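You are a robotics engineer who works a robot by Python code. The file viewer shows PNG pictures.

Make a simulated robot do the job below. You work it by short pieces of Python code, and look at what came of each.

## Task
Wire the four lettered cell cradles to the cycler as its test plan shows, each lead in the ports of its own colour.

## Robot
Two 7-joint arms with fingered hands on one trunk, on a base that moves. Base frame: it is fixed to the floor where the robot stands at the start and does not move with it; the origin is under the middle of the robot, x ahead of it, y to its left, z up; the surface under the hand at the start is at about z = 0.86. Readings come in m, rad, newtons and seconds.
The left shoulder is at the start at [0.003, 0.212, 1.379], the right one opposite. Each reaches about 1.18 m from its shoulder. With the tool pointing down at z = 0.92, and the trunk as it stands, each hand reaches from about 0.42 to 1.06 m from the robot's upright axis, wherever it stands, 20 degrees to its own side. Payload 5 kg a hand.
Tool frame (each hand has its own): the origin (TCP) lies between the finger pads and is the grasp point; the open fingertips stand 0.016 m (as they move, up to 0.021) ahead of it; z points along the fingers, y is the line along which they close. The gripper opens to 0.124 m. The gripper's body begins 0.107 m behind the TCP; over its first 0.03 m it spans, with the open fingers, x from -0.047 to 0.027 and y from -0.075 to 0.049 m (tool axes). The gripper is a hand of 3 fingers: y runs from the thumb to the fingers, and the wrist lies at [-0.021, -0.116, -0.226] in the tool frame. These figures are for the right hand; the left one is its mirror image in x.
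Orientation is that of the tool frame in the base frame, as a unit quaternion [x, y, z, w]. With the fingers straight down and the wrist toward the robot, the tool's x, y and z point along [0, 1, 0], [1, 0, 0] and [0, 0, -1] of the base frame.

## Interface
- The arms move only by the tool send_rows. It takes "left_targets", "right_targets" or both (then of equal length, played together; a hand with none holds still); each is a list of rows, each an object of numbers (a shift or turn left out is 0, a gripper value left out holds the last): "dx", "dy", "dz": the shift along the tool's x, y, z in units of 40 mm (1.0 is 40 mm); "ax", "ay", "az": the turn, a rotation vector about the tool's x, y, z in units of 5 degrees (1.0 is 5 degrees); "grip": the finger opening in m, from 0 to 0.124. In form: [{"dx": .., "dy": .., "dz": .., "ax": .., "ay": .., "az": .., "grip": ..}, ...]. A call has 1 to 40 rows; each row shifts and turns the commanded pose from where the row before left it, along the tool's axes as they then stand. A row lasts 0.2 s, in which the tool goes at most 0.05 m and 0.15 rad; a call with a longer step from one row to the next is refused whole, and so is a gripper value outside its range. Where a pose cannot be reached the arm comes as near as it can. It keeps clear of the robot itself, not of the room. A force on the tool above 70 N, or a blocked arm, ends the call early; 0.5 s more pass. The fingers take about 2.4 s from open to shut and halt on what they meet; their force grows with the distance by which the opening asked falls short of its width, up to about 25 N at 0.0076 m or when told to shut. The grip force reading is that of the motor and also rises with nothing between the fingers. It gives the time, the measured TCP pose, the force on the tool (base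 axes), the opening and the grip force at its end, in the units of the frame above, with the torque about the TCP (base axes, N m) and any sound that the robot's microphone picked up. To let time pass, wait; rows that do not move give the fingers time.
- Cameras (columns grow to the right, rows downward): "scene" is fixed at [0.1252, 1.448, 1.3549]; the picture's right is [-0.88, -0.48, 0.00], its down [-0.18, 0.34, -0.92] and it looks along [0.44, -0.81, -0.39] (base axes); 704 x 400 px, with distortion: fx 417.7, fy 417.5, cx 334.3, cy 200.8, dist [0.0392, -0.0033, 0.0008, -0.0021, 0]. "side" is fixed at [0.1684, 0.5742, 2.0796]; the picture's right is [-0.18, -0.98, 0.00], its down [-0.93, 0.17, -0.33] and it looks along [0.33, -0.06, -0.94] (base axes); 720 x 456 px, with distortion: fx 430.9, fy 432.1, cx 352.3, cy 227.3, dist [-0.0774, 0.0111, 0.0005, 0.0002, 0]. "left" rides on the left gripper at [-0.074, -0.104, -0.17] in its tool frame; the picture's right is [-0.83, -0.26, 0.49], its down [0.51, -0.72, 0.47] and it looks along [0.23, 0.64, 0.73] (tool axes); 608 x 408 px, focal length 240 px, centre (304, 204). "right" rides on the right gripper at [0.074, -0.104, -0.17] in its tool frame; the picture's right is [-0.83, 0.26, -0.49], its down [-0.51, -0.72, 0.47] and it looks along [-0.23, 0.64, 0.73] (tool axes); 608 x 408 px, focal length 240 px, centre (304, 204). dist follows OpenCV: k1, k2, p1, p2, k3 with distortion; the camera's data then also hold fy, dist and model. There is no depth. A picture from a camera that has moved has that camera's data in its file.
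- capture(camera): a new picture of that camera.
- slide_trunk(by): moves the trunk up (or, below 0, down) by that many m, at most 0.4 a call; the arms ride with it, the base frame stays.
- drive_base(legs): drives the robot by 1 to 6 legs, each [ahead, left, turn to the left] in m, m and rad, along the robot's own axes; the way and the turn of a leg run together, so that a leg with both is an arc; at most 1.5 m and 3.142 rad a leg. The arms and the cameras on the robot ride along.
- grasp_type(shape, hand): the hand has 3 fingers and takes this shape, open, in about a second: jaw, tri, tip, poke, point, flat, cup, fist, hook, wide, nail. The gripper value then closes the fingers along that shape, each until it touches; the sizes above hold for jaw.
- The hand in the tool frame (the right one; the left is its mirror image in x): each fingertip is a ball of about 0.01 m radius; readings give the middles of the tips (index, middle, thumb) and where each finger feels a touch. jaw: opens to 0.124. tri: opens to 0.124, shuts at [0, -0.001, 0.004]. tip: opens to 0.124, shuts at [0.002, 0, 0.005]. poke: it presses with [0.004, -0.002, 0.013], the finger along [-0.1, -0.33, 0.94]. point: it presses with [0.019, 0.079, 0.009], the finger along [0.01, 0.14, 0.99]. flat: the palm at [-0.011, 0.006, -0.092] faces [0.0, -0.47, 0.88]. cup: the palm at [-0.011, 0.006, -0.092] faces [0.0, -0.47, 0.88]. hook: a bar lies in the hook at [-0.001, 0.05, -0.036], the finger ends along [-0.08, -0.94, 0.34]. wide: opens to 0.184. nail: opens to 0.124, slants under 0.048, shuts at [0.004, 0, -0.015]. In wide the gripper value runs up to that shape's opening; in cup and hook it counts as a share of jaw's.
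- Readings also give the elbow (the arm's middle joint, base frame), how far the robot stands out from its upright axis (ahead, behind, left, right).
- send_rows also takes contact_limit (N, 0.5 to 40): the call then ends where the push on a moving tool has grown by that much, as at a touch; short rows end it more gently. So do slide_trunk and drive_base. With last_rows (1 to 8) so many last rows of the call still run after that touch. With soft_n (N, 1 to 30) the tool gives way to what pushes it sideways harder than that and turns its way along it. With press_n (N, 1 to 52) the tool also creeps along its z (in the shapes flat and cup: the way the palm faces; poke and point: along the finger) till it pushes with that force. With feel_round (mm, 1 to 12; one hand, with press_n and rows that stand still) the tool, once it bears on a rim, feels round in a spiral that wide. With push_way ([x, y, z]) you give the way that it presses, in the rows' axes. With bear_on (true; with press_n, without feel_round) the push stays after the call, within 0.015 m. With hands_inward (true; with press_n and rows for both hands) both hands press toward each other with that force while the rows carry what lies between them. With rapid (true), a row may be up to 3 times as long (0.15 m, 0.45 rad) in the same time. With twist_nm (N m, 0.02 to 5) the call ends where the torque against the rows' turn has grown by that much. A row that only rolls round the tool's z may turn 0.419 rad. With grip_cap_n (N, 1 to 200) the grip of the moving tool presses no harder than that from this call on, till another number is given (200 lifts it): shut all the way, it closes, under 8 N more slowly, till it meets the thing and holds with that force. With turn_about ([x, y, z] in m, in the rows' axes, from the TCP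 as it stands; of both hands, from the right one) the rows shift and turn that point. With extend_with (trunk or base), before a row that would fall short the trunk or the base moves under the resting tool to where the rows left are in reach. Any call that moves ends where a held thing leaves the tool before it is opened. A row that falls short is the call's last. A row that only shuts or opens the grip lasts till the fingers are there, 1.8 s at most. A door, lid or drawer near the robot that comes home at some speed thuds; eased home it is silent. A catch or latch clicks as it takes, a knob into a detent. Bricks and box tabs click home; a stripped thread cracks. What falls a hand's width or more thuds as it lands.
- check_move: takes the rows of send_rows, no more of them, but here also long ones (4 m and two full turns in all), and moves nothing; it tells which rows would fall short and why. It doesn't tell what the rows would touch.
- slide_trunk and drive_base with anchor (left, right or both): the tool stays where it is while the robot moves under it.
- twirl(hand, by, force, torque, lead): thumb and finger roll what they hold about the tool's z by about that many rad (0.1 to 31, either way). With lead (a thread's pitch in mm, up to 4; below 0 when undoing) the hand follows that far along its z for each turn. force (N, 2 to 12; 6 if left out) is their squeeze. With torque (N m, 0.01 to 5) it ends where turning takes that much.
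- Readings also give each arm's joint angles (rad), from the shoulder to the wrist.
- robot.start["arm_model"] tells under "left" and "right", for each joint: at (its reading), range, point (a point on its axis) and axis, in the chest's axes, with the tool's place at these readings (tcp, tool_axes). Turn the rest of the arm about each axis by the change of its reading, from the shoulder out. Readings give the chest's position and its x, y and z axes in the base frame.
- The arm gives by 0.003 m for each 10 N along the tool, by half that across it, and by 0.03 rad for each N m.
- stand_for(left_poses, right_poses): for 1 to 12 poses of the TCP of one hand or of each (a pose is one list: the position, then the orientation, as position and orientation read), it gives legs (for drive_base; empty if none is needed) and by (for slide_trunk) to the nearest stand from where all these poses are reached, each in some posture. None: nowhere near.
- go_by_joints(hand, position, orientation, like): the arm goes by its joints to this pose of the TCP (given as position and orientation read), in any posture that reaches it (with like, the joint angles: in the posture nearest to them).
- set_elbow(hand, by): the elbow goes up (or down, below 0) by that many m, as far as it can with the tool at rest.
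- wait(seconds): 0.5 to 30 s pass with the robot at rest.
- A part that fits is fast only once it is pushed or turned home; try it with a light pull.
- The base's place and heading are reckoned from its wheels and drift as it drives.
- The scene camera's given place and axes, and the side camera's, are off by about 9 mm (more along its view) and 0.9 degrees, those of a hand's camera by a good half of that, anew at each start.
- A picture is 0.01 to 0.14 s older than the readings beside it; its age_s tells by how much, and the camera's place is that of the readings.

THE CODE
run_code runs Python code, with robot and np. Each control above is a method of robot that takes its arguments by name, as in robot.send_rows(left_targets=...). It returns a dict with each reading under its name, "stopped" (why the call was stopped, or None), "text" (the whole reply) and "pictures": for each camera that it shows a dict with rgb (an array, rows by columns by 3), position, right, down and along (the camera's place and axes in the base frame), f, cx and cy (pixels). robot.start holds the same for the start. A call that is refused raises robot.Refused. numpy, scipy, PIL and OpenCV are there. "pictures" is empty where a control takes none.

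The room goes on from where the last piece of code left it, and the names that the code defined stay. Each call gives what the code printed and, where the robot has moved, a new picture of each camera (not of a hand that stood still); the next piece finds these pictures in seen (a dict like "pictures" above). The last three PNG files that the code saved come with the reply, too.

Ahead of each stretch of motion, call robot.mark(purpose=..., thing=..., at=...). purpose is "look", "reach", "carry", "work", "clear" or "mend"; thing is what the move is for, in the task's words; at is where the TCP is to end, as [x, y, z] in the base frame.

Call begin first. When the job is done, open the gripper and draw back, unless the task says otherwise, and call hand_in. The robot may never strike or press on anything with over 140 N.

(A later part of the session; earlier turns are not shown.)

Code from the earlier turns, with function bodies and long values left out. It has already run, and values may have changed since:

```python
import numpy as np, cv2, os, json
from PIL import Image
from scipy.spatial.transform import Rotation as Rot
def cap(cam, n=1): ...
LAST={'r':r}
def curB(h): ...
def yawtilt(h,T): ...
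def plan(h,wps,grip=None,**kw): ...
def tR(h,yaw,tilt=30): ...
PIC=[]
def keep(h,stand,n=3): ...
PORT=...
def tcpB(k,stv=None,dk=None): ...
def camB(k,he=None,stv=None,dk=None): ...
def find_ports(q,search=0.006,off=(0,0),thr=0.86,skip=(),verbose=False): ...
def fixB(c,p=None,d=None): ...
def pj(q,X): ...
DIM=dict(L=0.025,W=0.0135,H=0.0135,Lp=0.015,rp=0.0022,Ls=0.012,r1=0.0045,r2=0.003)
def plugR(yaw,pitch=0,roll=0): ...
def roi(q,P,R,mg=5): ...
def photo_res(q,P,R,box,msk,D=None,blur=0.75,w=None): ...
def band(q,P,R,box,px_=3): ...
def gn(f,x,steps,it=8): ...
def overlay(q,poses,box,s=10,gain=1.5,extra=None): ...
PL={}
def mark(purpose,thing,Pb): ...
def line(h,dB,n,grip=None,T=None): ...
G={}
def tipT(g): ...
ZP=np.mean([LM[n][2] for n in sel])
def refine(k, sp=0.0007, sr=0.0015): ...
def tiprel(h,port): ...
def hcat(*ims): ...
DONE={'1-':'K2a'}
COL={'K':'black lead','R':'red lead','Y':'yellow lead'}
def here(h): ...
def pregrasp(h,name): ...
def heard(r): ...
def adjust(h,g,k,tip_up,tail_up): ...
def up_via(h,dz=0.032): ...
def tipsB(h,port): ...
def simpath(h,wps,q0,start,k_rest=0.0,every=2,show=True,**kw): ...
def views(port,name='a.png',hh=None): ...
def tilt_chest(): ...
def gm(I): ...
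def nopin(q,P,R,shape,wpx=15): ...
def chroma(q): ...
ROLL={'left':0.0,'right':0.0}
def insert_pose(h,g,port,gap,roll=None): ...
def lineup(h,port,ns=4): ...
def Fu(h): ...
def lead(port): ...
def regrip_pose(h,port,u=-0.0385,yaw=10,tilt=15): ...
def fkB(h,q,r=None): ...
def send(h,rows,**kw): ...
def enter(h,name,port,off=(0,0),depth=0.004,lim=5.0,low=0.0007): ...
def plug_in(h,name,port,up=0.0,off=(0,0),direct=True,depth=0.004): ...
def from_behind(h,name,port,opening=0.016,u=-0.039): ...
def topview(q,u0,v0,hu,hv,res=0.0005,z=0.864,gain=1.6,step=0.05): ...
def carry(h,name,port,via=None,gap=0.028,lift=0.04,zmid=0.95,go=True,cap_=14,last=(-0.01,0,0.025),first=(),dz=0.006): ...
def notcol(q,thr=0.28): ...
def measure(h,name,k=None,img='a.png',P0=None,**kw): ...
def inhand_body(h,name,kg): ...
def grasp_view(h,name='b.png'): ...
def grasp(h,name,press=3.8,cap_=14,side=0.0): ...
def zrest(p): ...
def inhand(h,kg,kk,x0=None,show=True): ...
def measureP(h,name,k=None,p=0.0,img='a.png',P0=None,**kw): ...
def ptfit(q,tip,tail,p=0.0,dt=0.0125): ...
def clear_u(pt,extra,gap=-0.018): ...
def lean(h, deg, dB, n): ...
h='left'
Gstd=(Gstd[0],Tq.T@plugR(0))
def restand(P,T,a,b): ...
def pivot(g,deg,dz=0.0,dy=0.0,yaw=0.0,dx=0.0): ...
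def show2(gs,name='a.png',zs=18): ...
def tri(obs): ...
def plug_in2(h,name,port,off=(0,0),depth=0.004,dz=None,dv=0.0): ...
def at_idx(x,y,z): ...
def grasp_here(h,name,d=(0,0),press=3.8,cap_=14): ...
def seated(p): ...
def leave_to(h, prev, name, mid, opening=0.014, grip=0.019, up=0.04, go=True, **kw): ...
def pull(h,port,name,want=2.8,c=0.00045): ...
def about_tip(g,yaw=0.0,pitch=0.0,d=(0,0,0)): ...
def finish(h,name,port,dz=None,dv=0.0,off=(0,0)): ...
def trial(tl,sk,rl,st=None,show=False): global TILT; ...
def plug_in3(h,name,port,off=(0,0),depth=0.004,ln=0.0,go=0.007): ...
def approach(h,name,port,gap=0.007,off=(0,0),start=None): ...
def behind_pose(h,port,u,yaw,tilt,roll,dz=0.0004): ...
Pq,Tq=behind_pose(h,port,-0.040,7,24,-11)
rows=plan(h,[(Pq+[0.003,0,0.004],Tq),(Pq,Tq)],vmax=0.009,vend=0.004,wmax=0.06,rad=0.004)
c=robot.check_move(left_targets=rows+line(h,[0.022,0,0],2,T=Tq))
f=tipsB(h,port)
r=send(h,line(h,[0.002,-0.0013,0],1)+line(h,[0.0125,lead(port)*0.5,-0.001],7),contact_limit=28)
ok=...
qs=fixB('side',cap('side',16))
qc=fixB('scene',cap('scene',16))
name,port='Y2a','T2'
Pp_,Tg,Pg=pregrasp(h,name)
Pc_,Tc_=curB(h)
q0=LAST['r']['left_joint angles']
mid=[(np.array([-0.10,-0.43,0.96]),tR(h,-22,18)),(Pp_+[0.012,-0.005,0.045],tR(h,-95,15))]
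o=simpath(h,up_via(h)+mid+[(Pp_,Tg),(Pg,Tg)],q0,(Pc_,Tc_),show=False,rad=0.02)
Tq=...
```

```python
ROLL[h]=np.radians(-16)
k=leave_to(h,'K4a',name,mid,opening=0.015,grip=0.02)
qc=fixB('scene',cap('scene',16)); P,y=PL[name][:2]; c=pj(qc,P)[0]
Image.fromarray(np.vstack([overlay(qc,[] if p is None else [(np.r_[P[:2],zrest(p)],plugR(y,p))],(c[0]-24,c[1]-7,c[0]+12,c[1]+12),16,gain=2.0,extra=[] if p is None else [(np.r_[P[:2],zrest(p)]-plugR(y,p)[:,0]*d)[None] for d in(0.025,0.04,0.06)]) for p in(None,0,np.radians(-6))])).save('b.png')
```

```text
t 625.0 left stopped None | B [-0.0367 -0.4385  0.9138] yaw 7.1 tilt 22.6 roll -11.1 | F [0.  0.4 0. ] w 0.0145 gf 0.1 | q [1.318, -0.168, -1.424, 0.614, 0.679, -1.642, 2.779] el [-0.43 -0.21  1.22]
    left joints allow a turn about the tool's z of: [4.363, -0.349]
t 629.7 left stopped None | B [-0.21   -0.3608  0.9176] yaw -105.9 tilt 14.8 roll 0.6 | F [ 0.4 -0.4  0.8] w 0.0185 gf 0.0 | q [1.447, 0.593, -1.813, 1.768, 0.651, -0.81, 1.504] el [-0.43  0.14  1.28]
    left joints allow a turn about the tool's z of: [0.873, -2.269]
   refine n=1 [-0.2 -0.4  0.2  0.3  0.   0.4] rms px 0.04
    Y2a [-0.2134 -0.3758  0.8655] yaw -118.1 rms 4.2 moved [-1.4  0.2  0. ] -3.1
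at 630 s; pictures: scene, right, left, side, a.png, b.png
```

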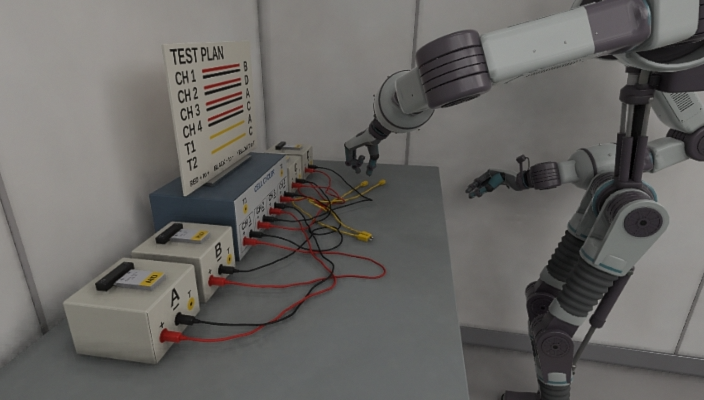

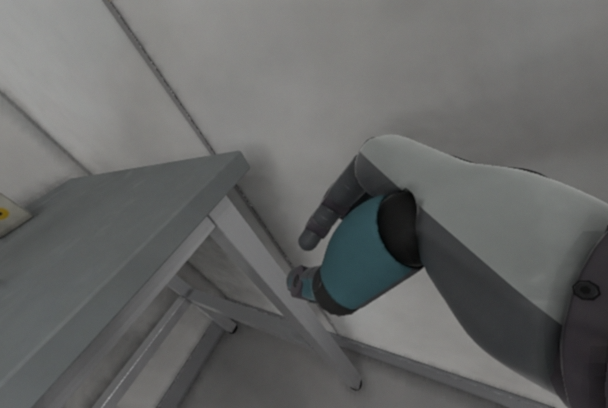

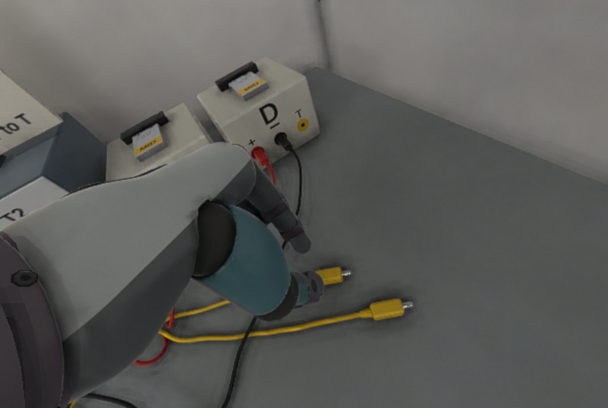

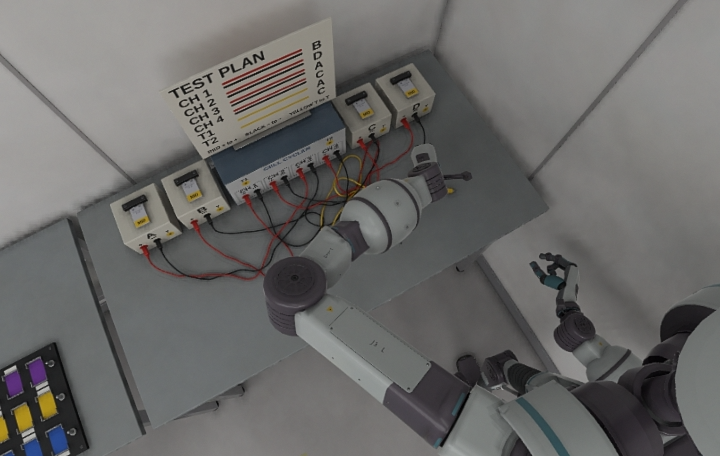

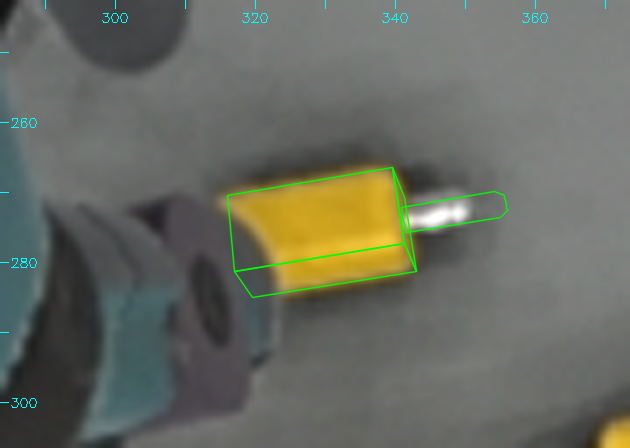

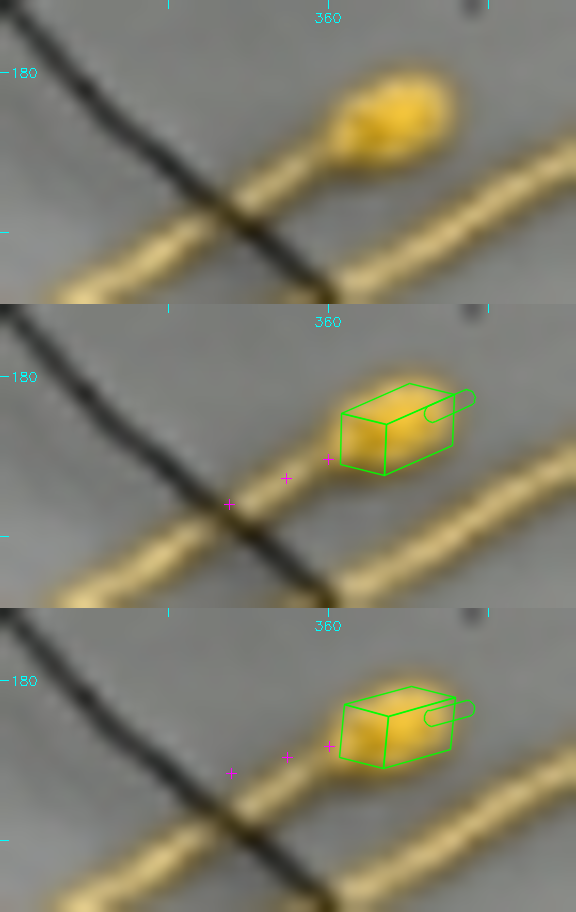

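```python
k=keep(h,3,16); k['obs']=find_ports(camB(k),thr=0.9,skip=DONE); refine(k); q=camB(k)
a=overlay(q,[],(312,258,362,292),16,gain=1.5); b=overlay(q,[],(355,292,420,326),16,gain=1.5); c_=overlay(q,[],(285,108,320,142),16,gain=1.3)
Image.fromarray(np.vstack([np.pad(x,((0,0),(0,1400-x.shape[1]),(0,0))) for x in (hcat(a,c_),b)])).save('a.png')
kk=[p for p in PIC if p['h']=='left' and abs(tcpB(p)[0][0]+0.15)<0.003 and abs(tcpB(p)[0][1]+0.09)<0.003][-1]
Image.fromarray(hcat(overlay(camB(kk),[],(435,160,480,210),14,gain=1.4),overlay(camB(kk),[],(185,275,235,315),14,gain=1.4))).save('b.png')
```

```text
refine n=1 [-0.2 -0.4  0.2  0.3  0.   0.4] rms px 0.04
at 630 s; pictures: a.png, b.png
```

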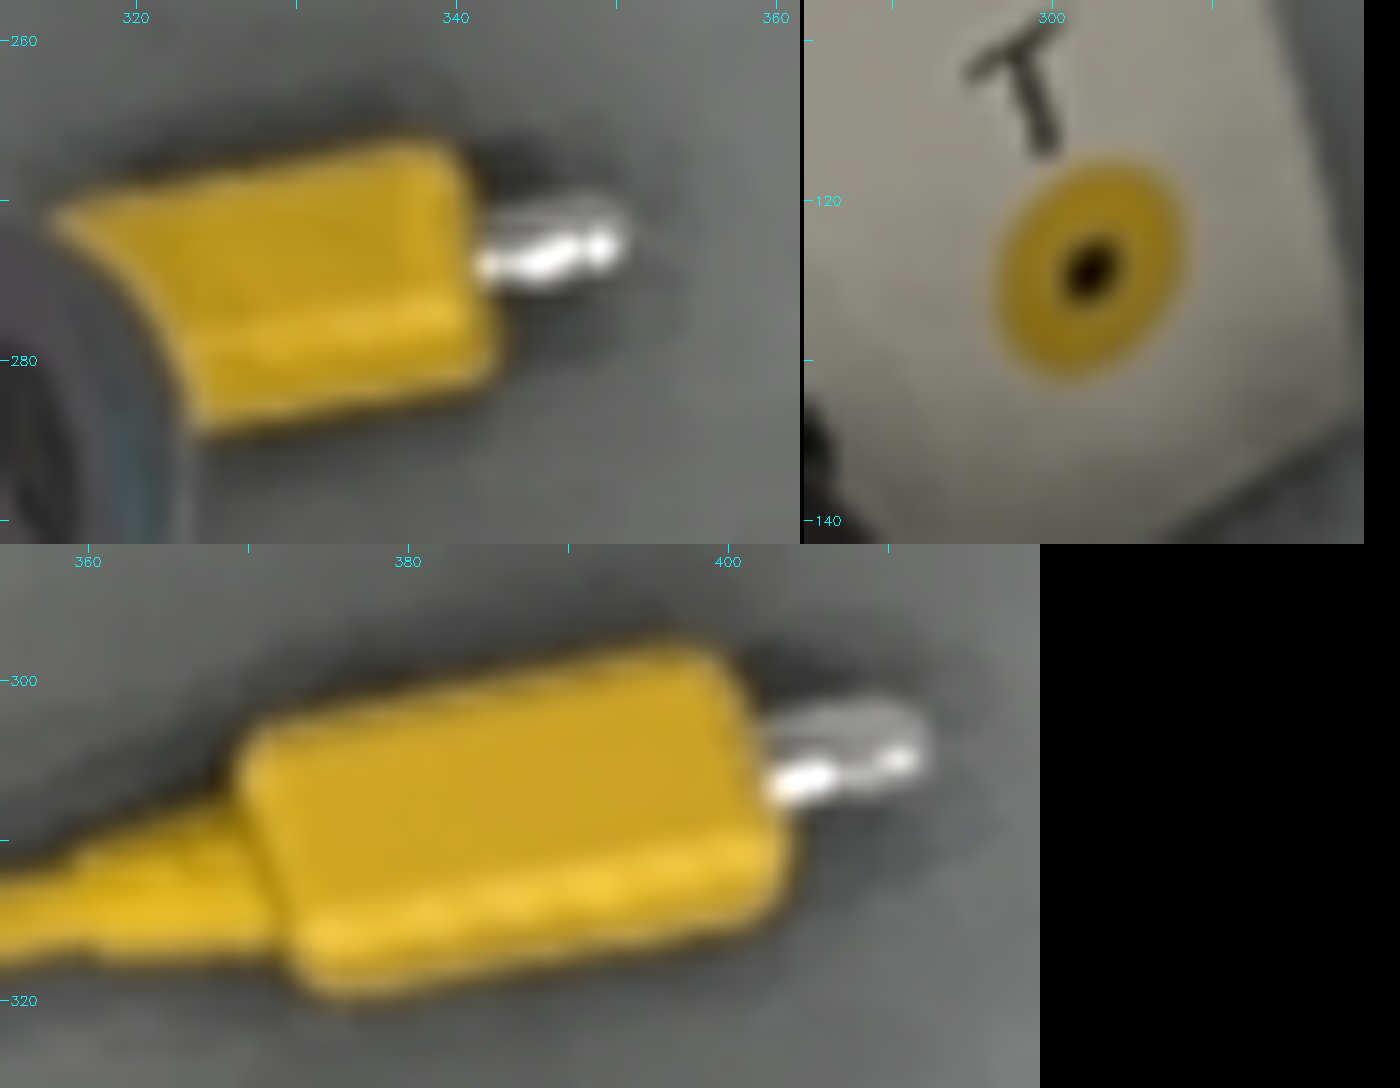

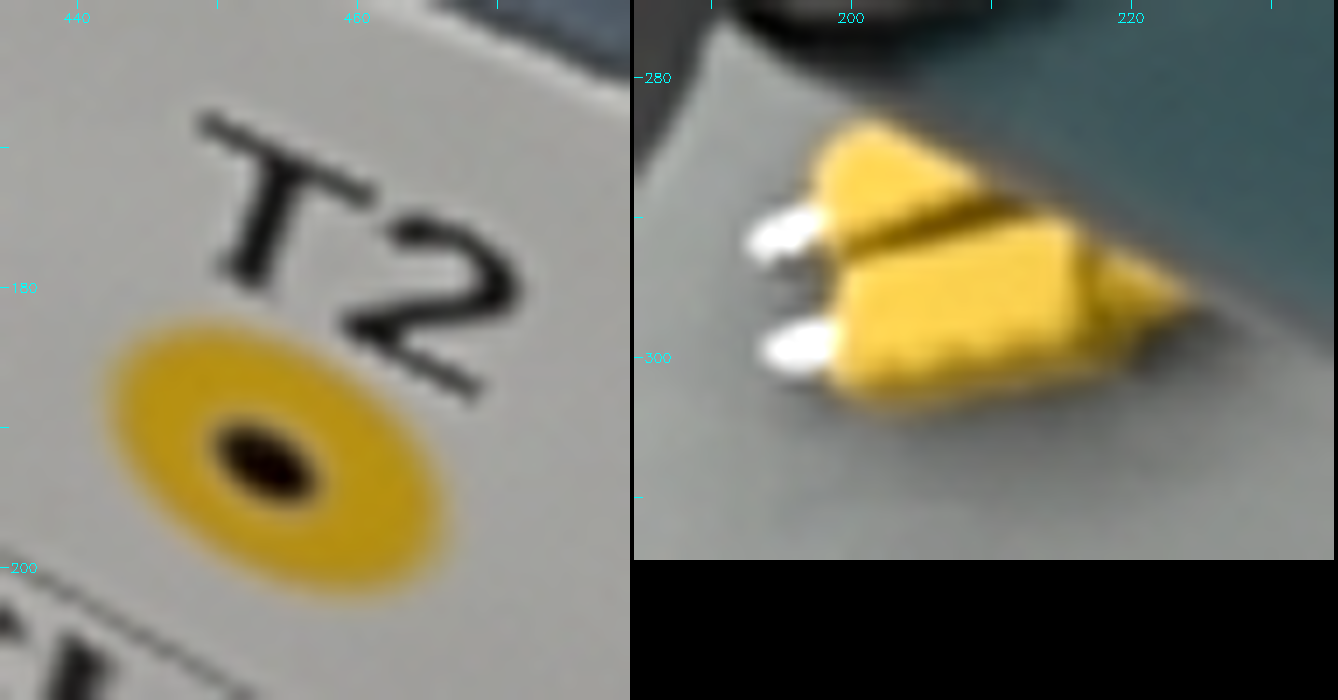

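```python
kk=[p for p in PIC if p['h']=='left' and abs(tcpB(p)[0][0]+0.099)<0.003 and abs(tcpB(p)[0][1]+0.463)<0.003][-1]; q2=camB(kk)
DIM0=dict(DIM)
def fitdim(qq,P,y,x0=None):
    x=np.r_[P[:2],y,0.025,0.0115,0.0115,0,0]; qc_=[chroma(a) for a in qq]
    def pose(x,i): return np.r_[x[:2]+(x[6:8] if i else 0),ZP+(x[5]-0.0115)/2],plugR(x[2])
    for it in range(3):
        DIM.update(L=x[3],W=x[4],H=x[5]); bs=[roi(a,*pose(x,i),7) for i,a in enumerate(qq)]; ms=[band(a,*pose(x,i),b,4)&nopin(a,*pose(x,i),a['rgb'].shape)[b[1]:b[3],b[0]:b[2]] for i,(a,b) in enumerate(zip(qq,bs))]
        def f(x):
            DIM.update(L=x[3],W=x[4],H=x[5]); return np.concatenate([photo_res(a,*pose(x,i),b,m,blur=0.85).ravel() for i,(a,b,m) in enumerate(zip(qc_,bs,ms))]+[x[6:8]*2000])
        x,r_,sd=gn(f,x,[3e-4,3e-4,0.02,3e-4,3e-4,3e-4,3e-4,3e-4],it=5)
    print((x*1e3).round(2),np.sqrt(np.mean(r_**2))); return x,pose
x,pose=fitdim([q,q2],PL['Y2b'][0],PL['Y2b'][1])
DIM.update(L=x[3],W=x[4],H=x[5],Lp=0.0095,rp=0.00275)
ims=[]
for i,a in enumerate([q,q2]):
    c=pj(a,pose(x,i)[0])[0]; ims.append(overlay(a,[pose(x,i)],(c[0]-32,c[1]-32,c[0]+32,c[1]+32),11,gain=1.5))
Image.fromarray(hcat(*ims)).save('a.png'); DIM.update(DIM0)
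```

```text
[-2.69770e+02 -3.97860e+02 -2.01244e+03  2.63600e+01  9.81000e+00
  1.18300e+01 -5.20000e-01 -1.94000e+00] 4.8523803167393424
at 630 s; pictures: a.png
```

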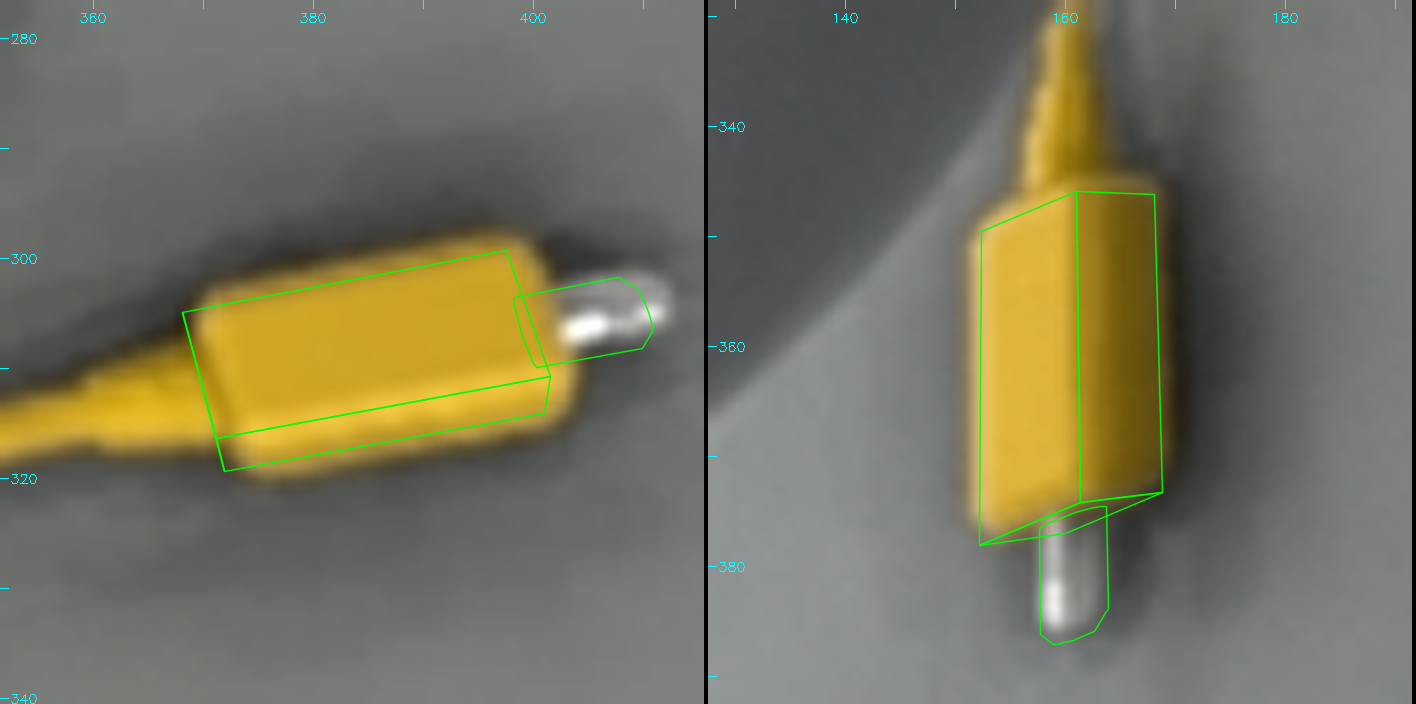

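```python
DIM.update(DIM0); DIM.update(Lp=0.0095,rp=0.0025)
def about_tip(g,yaw=0.0,pitch=0.0,d=(0,0,0)):
    R2=g[1]@plugR(np.radians(yaw),np.radians(pitch)); t=tipT(g)+g[1]@np.array(d); return (t-R2[:,0]*(DIM['L']/2+DIM['Lp']),R2)
_=measure(h,name,k=k,img=None)
ok=grasp(h,name); print(ok)
if ok:
    RX=lambda a:Rot.from_euler('x',a,degrees=True).as_matrix()
    via=[(np.array([-0.2,-0.29,0.965]),tR(h,-72,15)),(np.array([-0.135,-0.165,0.995]),RX(-10)@tR(h,-15,15))]
    k=carry(h,name,port,via=via,lift=0.045,last=(-0.022,-0.003,0.008),dz=0.003)
```

```text
Y2a [-0.2135 -0.3759  0.8655] yaw -118.0 rms 4.2 moved [-0. -0.  0.] 0.1
Traceback (most recent call last):
  File "code151", line 19, in grasp
    mark('reach',COL[name[0]],Pg+[0,0,-0.003]); Pc_,Tc_=here(h)
                                                        ~~~~^^^
  File "code41", line 6, in here
    if k['h']==h and np.allclose(k['P'],cur(h)[0],atol=1e-6): return tcpB(k)
                                        ~~~^^^
  File "code11", line 11, in cur
    P,T=pose(LAST['r'],h); return P,T
        ~~~~^^^^^^^^^^^^^
  File "code234", line 7, in pose
    def pose(x,i): return np.r_[x[:2]+(x[6:8] if i else 0),ZP+(x[5]-0.0115)/2],plugR(x[2])
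                                ~^^^^
KeyError: slice(None, 2, None)
at 630 s; pictures: none, as the robot has not moved
```

```python
import linecache,re
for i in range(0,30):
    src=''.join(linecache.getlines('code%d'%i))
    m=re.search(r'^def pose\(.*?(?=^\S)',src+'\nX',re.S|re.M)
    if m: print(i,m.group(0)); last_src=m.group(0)
exec(last_src); print(curB(h)[0],here(h)[0])
```

```text
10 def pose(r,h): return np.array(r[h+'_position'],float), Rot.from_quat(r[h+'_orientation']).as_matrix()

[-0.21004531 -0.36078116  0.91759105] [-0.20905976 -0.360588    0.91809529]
at 630 s; pictures: none, as the robot has not moved
```

```python
print(COL)
ok=grasp(h,name); print(ok)
RX=lambda a:Rot.from_euler('x',a,degrees=True).as_matrix()
if ok:
    via=[(np.array([-0.2,-0.29,0.965]),tR(h,-72,15)),(np.array([-0.135,-0.165,0.995]),RX(-10)@tR(h,-15,15))]
    k=carry(h,name,port,via=via,lift=0.045,last=(-0.022,-0.003,0.008),dz=0.003)
```

```text
{'K': 'black lead', 'R': 'red lead', 'Y': 'yellow lead'}
t 631.0 left stopped None | B [-0.2105 -0.3691  0.879 ] yaw -108.9 tilt 15.1 roll -0.0 | F [-0.   0.2 -0.5] w 0.0185 gf 0.1 | q [1.412, 0.56, -1.84, 1.698, 0.649, -0.733, 1.463] el [-0.43  0.13  1.26]
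    left joints allow a turn about the tool's z of: [6.283, -2.269]
t 633.4 left stopped None | B [-0.2097 -0.3705  0.8781] yaw -108.9 tilt 15.1 roll -0.0 | F [0.8 0.8 2.1] w 0.0043 gf 6.5 | q [1.407, 0.559, -1.836, 1.695, 0.646, -0.733, 1.461] el [-0.43  0.13  1.26]
    left_touch: [[-0.0018, 0.0045, 0.0043], -, [0.0004, -0.0084, 0.0062]] / left joints allow a turn about the tool's z of: [6.283, -2.269]
   tips [-0.0033, 0.0116, 0.0064] [-0.001, -0.0157, 0.0039] mid [0.0132, -0.003, -0.0649] | tip z [np.float64(0.8728), np.float64(0.8746)] touch z [np.float64(0.8744), None, np.float64(0.872)]
   refine n=1 [ 0.2  0.6  0.7 -0.1  0.8 -0.7] rms px 0.08
   in hand [-0.0031 -0.0015  0.0131] skew -12.1 tip [-0.0239 -0.0061  0.0188] rms 2.8 tcp z 0.8774 chest 0.1075
True
t 638.3 left stopped None | B [-0.0566 -0.1318  0.9807] yaw 12.2 tilt 12.3 roll -15.5 | F [-0.2 -0.5 -0.1] w 0.0054 gf 5.9 | q [1.365, 0.527, -1.391, 1.309, 0.974, -1.777, 2.721] el [-0.42  0.12  1.25]
    left_touch: [[-0.0034, 0.0044, 0.005], -, [-0.001, -0.0078, 0.0046]] / left joints allow a turn about the tool's z of: [6.283, -0.524]
   tips [-0.0033, 0.0116, 0.0064] [-0.0003, -0.0171, 0.004] mid [0.0114, -0.0026, -0.0711] | tip z [np.float64(0.9722), np.float64(0.9815)] touch z [np.float64(0.9755), None, np.float64(0.9786)]
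   in hand [-0.0044  0.0003  0.0135] skew -10.7 tip [-0.0252 -0.0037  0.0191] rms 11.7 [13.2 14.7 13.2 15.  13.1] tcp z at grasp 0.8774
   tip moved in hand [-1.4  2.4  0.4] tip-port [-26.6   2.5   1.3] [] chest 0.1090
at 642 s; pictures: scene, right, left, side, b.png, a.png
```

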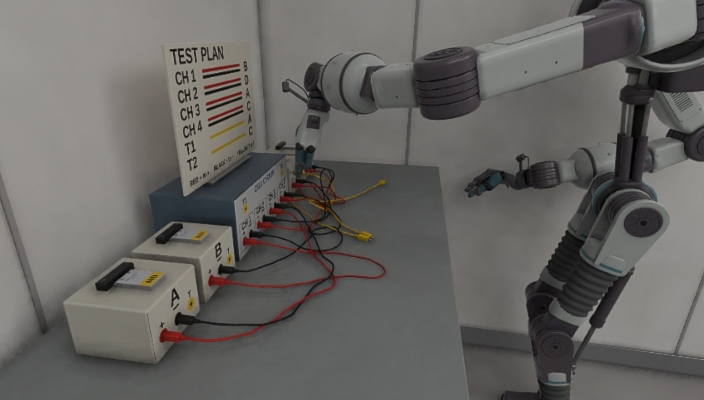

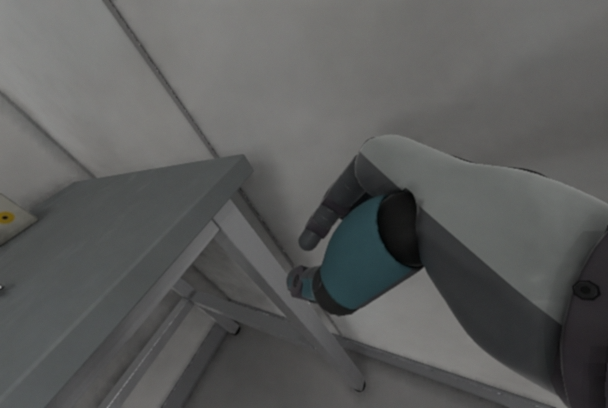

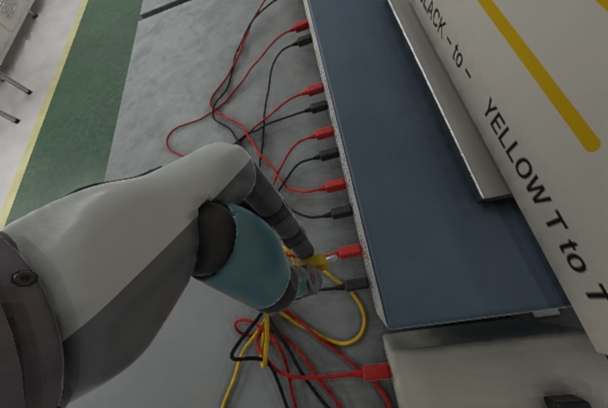

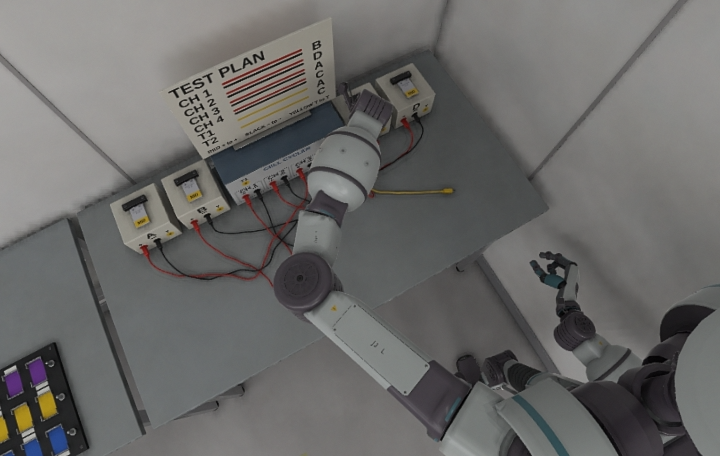

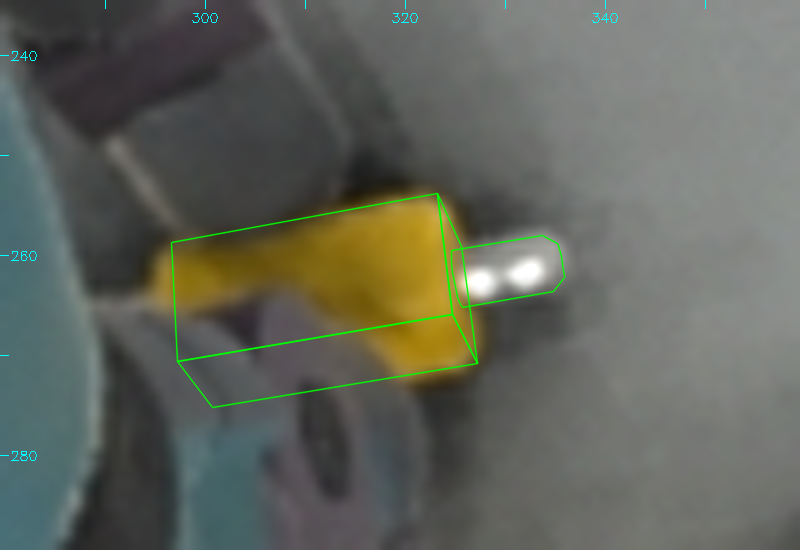

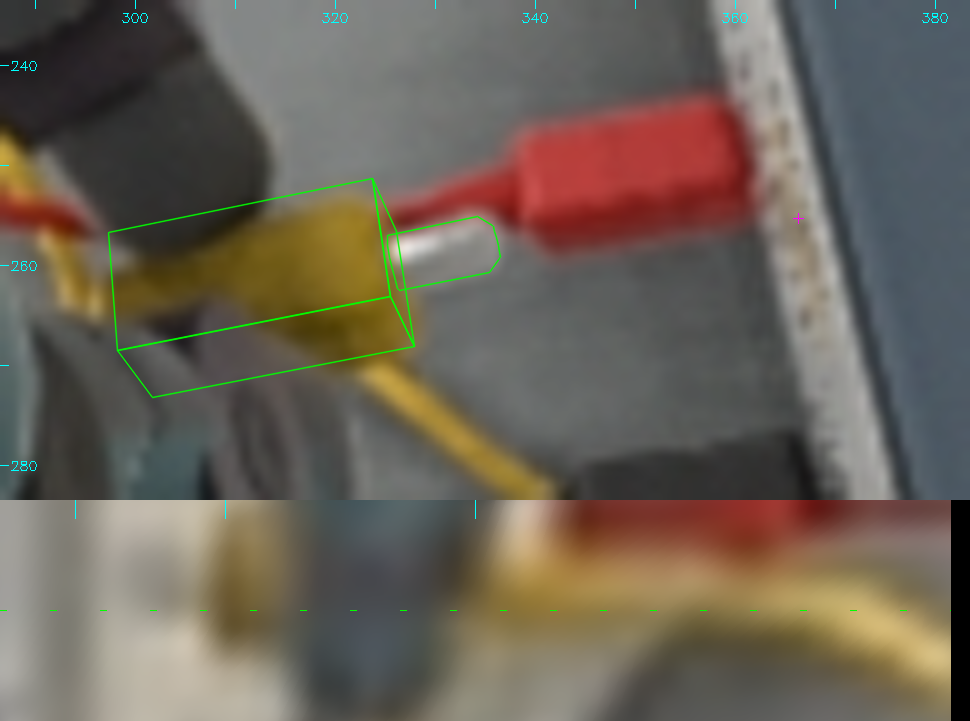

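```python
qc=fixB('scene',cap('scene',24)); k2=keep(h,3,12); k2['obs']={}; q=camB(k2); P_,T_=tcpB(k2); k=k2
g1=about_tip(G[h],4.0,0,(-0.0005,-0.0004,0)); g2=adjust(h,g1,k,0.0018,0.0005)
show2([None,g1,g2]); c=pj(qc,PORT[port])[0]
Image.fromarray(overlay(qc,[],(c[0]-14,c[1]-12,c[0]+34,c[1]+12),22,gain=2.0,extra=[(PORT[port]+[-d,0,0])[None] for d in(0,0.028,0.0375,0.0625,0.08)])).save('b.png')
```

```text
tip-port [-27.    2.1   1.4] pitch -1.3 yaw 4.9
tip-port [-26.9   1.8   3.2] pitch 0.5 yaw 4.6
at 663 s; pictures: a.png, b.png
```

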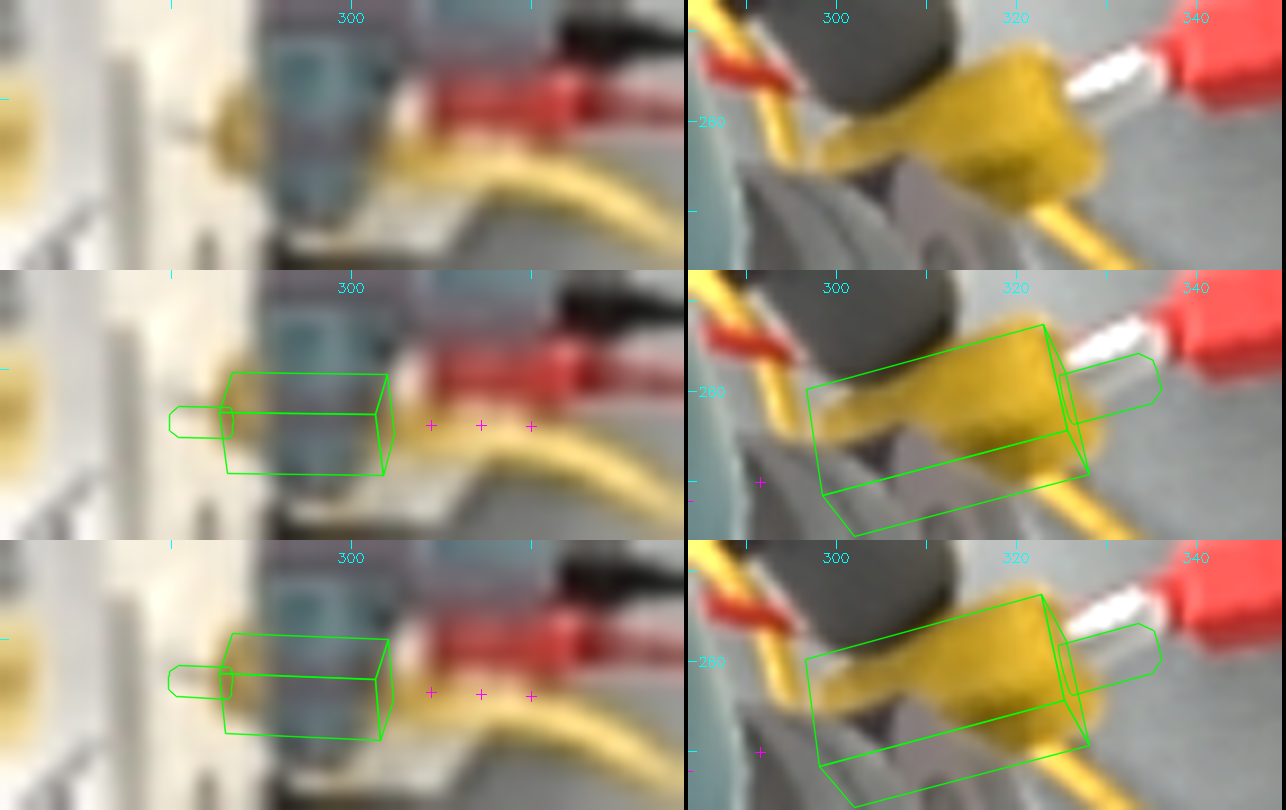

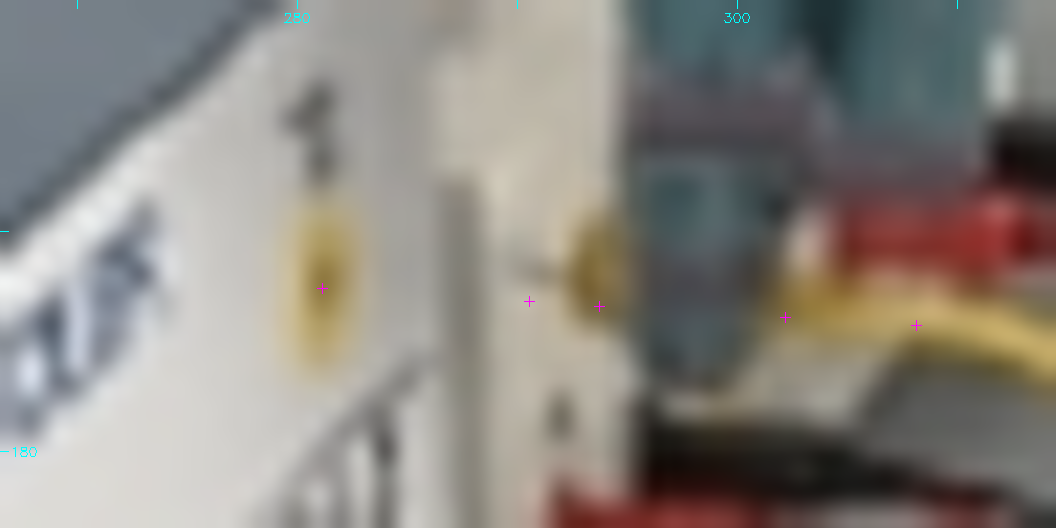

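```python
tipX=tri([(q,(335.7,254.4)),(qc,(289.9,171.3))]); print(((tipX-PORT[port])*1e3).round(1))
def from_tip(tipB,yaw,pitch,roll=None):
    R_=plugR(np.radians(yaw),np.radians(pitch),ROLL[h] if roll is None else np.radians(roll)); c=tipB-R_[:,0]*(DIM['L']/2+DIM['Lp']); return (T_.T@(c-P_),T_.T@R_)
gs=[from_tip(tipX,a,b) for a,b in[(9,6),(12,8),(12,11)]]
show2(gs+[None])
```

```text
[-26.7   4.2   7. ]
tip-port [-26.7   4.2   7. ] pitch 6.0 yaw 9.0
tip-port [-26.7   4.2   7. ] pitch 8.0 yaw 12.0
tip-port [-26.7   4.2   7. ] pitch 11.0 yaw 12.0
at 663 s; pictures: a.png
```

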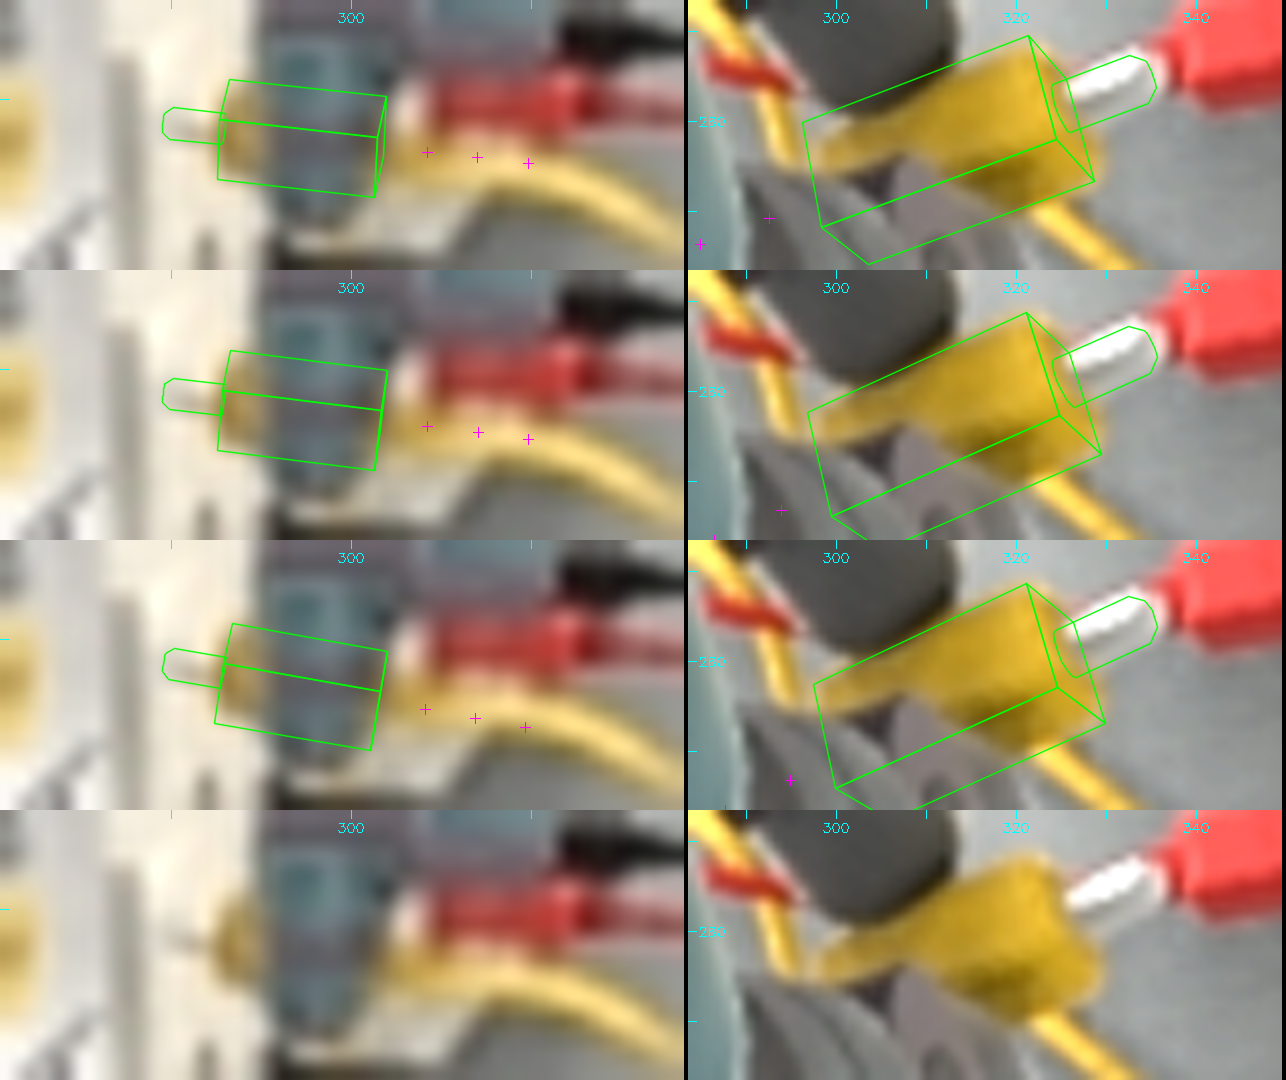

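```python
G[h]=from_tip(tipX+[0,0,-0.0004],12,10.5)
def aim(h,port,gap,pitch,off=(0,0)):
    T=plugR(0,np.radians(pitch),ROLL[h])@G[h][1].T; return PORT[port]+[-gap,off[0],off[1]]-T@tipT(G[h]),T
Pi,Ti=aim(h,port,0.008,5.0); print(np.degrees(yawtilt(h,Ti)))
rows=plan(h,[(Pi+[-0.006,0,0],Ti),(Pi,Ti)],start=here(h),vmax=0.012,vend=0.003,rad=0.006,wmax=0.06); c=robot.check_move(left_targets=rows+line(h,[0.02,0,0],2,T=Ti)); print(c['text'][:100])
if c['text'].startswith('every row is in reach'):
    mark('work',COL['Y'],Pi+[0.018,0,0]); r=send(h,rows); print(tiprel(h,port),'chest %.4f'%tilt_chest())
    k=keep(h,3,1); k['obs']={}; qc=fixB('scene',cap('scene',3)); q=camB(k); P_,T_=tcpB(k); show2([None,G[h]]); c=pj(qc,PORT[port])[0]
    Image.fromarray(overlay(qc,[],(c[0]-8,c[1]-8,c[0]+26,c[1]+8),30,gain=1.8,extra=[(PORT[port]+[-d,0,0])[None] for d in(0,0.008,0.0175,0.0425,0.06)])).save('b.png')
```

```text
[  1.7017627    6.45067601 -15.34007948]
every row is in reach
left fingertips at the last pose, as now bent (base frame): [[0.802, 0.547, 0.
t 667.9 left stopped None | B [-0.0365 -0.1288  0.978 ] yaw 2.2 tilt 6.4 roll -15.5 | F [-0.4 -0.3 -0.4] w 0.0047 gf 6.5 | q [1.386, 0.504, -1.398, 1.203, 1.0, -1.719, 2.431] el [-0.41  0.1   1.26]
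    left_touch: [[-0.0024, 0.0053, 0.0049], -, [-0.0016, -0.0084, 0.0057]] / left joints allow a turn about the tool's z of: [2.094, -1.047]
[-8.4  1.   1.2] chest 0.1091
tip-port [-8.4  0.7  0.3] pitch 5.0 yaw 0.4
at 670 s; pictures: scene, left, side, a.png, b.png
```

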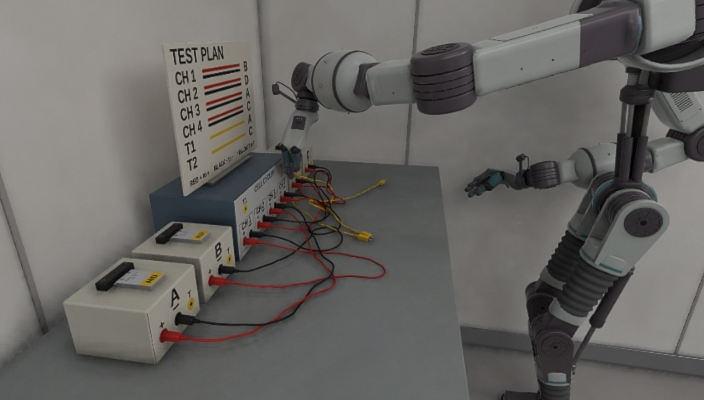

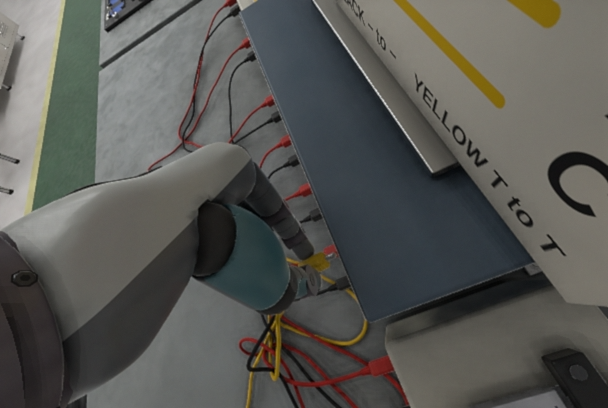

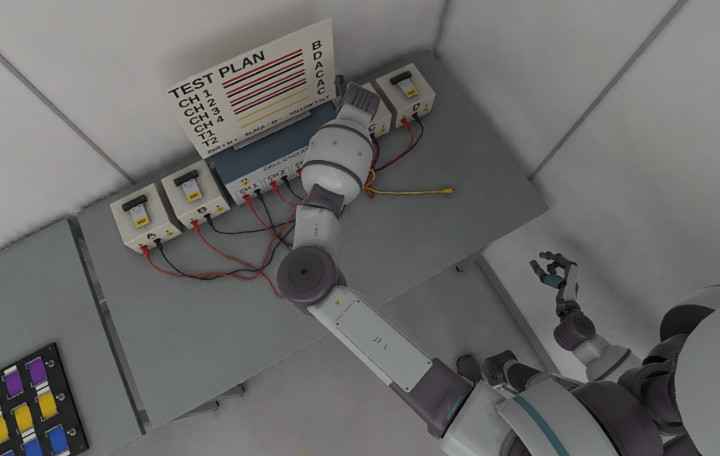

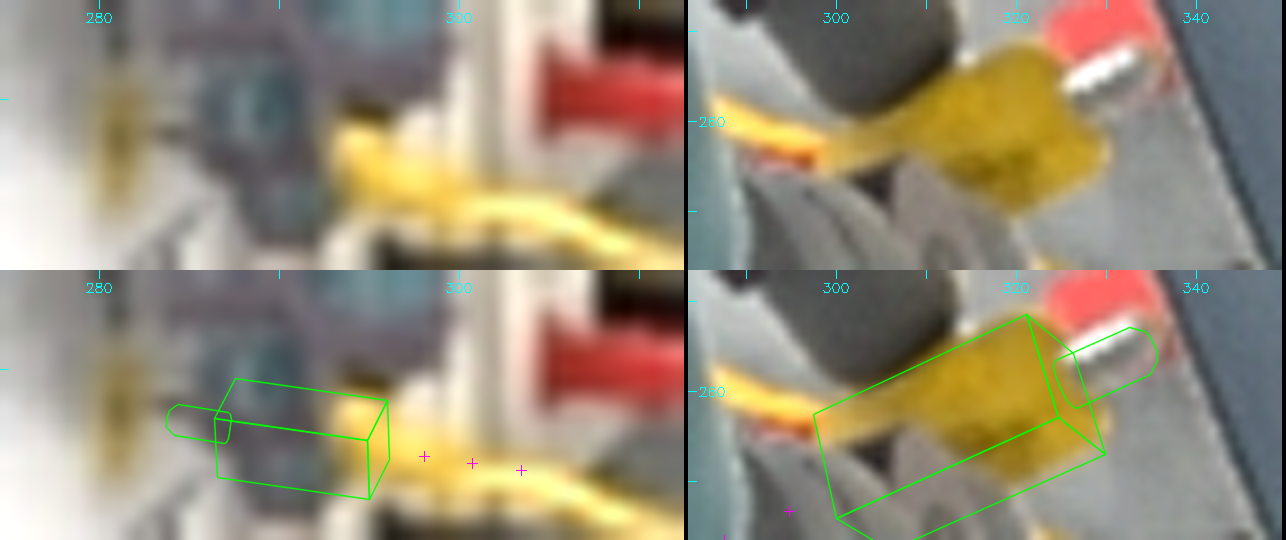

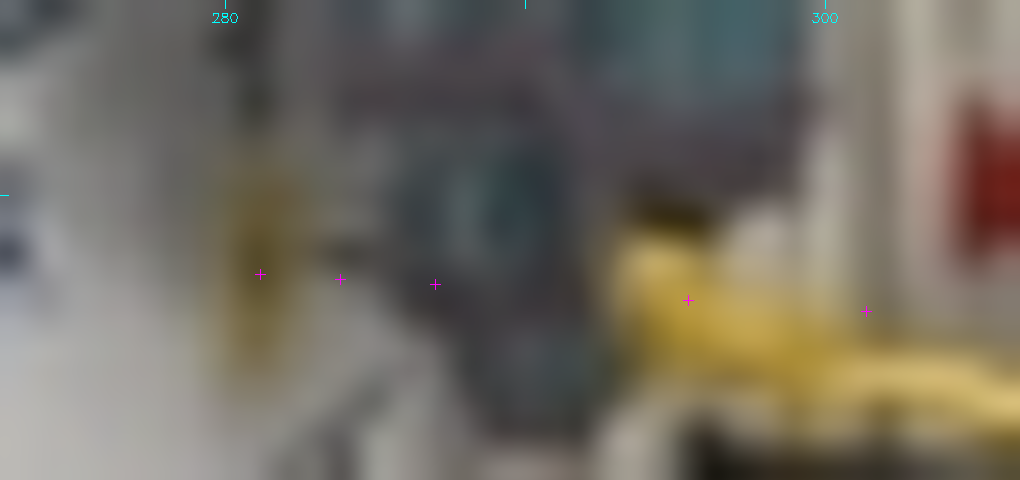

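```python
tipX=tri([(q,(335.5,253.4)),(qc,(283.7,171.9))]); print(((tipX-PORT[port])*1e3).round(1))
tipX=PORT[port]+[-0.0084,0.0012,0.0024]; G[h]=from_tip(tipX,2.0,9.5)
r=send(h,line(h,[0.003,-0.0013,-0.0028],1)+line(h,[0.0087,0,0.0005],4),contact_limit=4.8); d=tiprel(h,port); print('   tip',d,'chest %.4f'%tilt_chest())
if not r['stopped'] and Fu(h)>-3.8:
    rows=lean(h,8,[0.003,-0.0005,0.0035],4); r=send(h,rows,contact_limit=10); print('   fingers',tipsB(h,port).tolist(),'chest %.4f'%tilt_chest())
k=keep(h,3,1); k['obs']={}; qc=fixB('scene',cap('scene',3)); q=camB(k); P_,T_=tcpB(k); c=pj(qc,PORT[port])[0]; ex=[(PORT[port]+[-d,0,0])[None] for d in(0,0.005,0.01,0.025,0.04,0.06)]
Image.fromarray(hcat(overlay(qc,[],(c[0]-8,c[1]-10,c[0]+26,c[1]+10),22,gain=1.8,extra=ex),overlay(q,[],(284,240,340,280),11,gain=1.8,extra=ex))).save('a.png')
```

```text
[-7.5  1.1  3. ]
t 675.5 left stopped stopped in row 5 (left hand): the force on the tool changed by as much as was asked; the commanded pose now lies on the row's line, as far along as the tool got | B [-0.0273 -0.13    0.9748] yaw 2.2 tilt 6.4 roll -15.5 | F [-2.   0.1  0.6] w 0.0037 gf 13.2 | q [1.396, 0.485, -1.419, 1.155, 1.011, -1.698, 2.416] el [-0.41  0.1   1.26]
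    left_touch: [[-0.0042, 0.005, 0.0072], -, [0.0004, -0.008, 0.0053]] / left joints allow a turn about the tool's z of: [2.094, -1.047] / stopped in row 5 (left hand): the force on the tool changed by as much as was asked; the commanded pose now lies on the row's line, as far along as the tool got
   jump expected 9.3
   tip [0.9 0.3 0.1] chest 0.1061
at 676 s; pictures: scene, left, side, a.png
```

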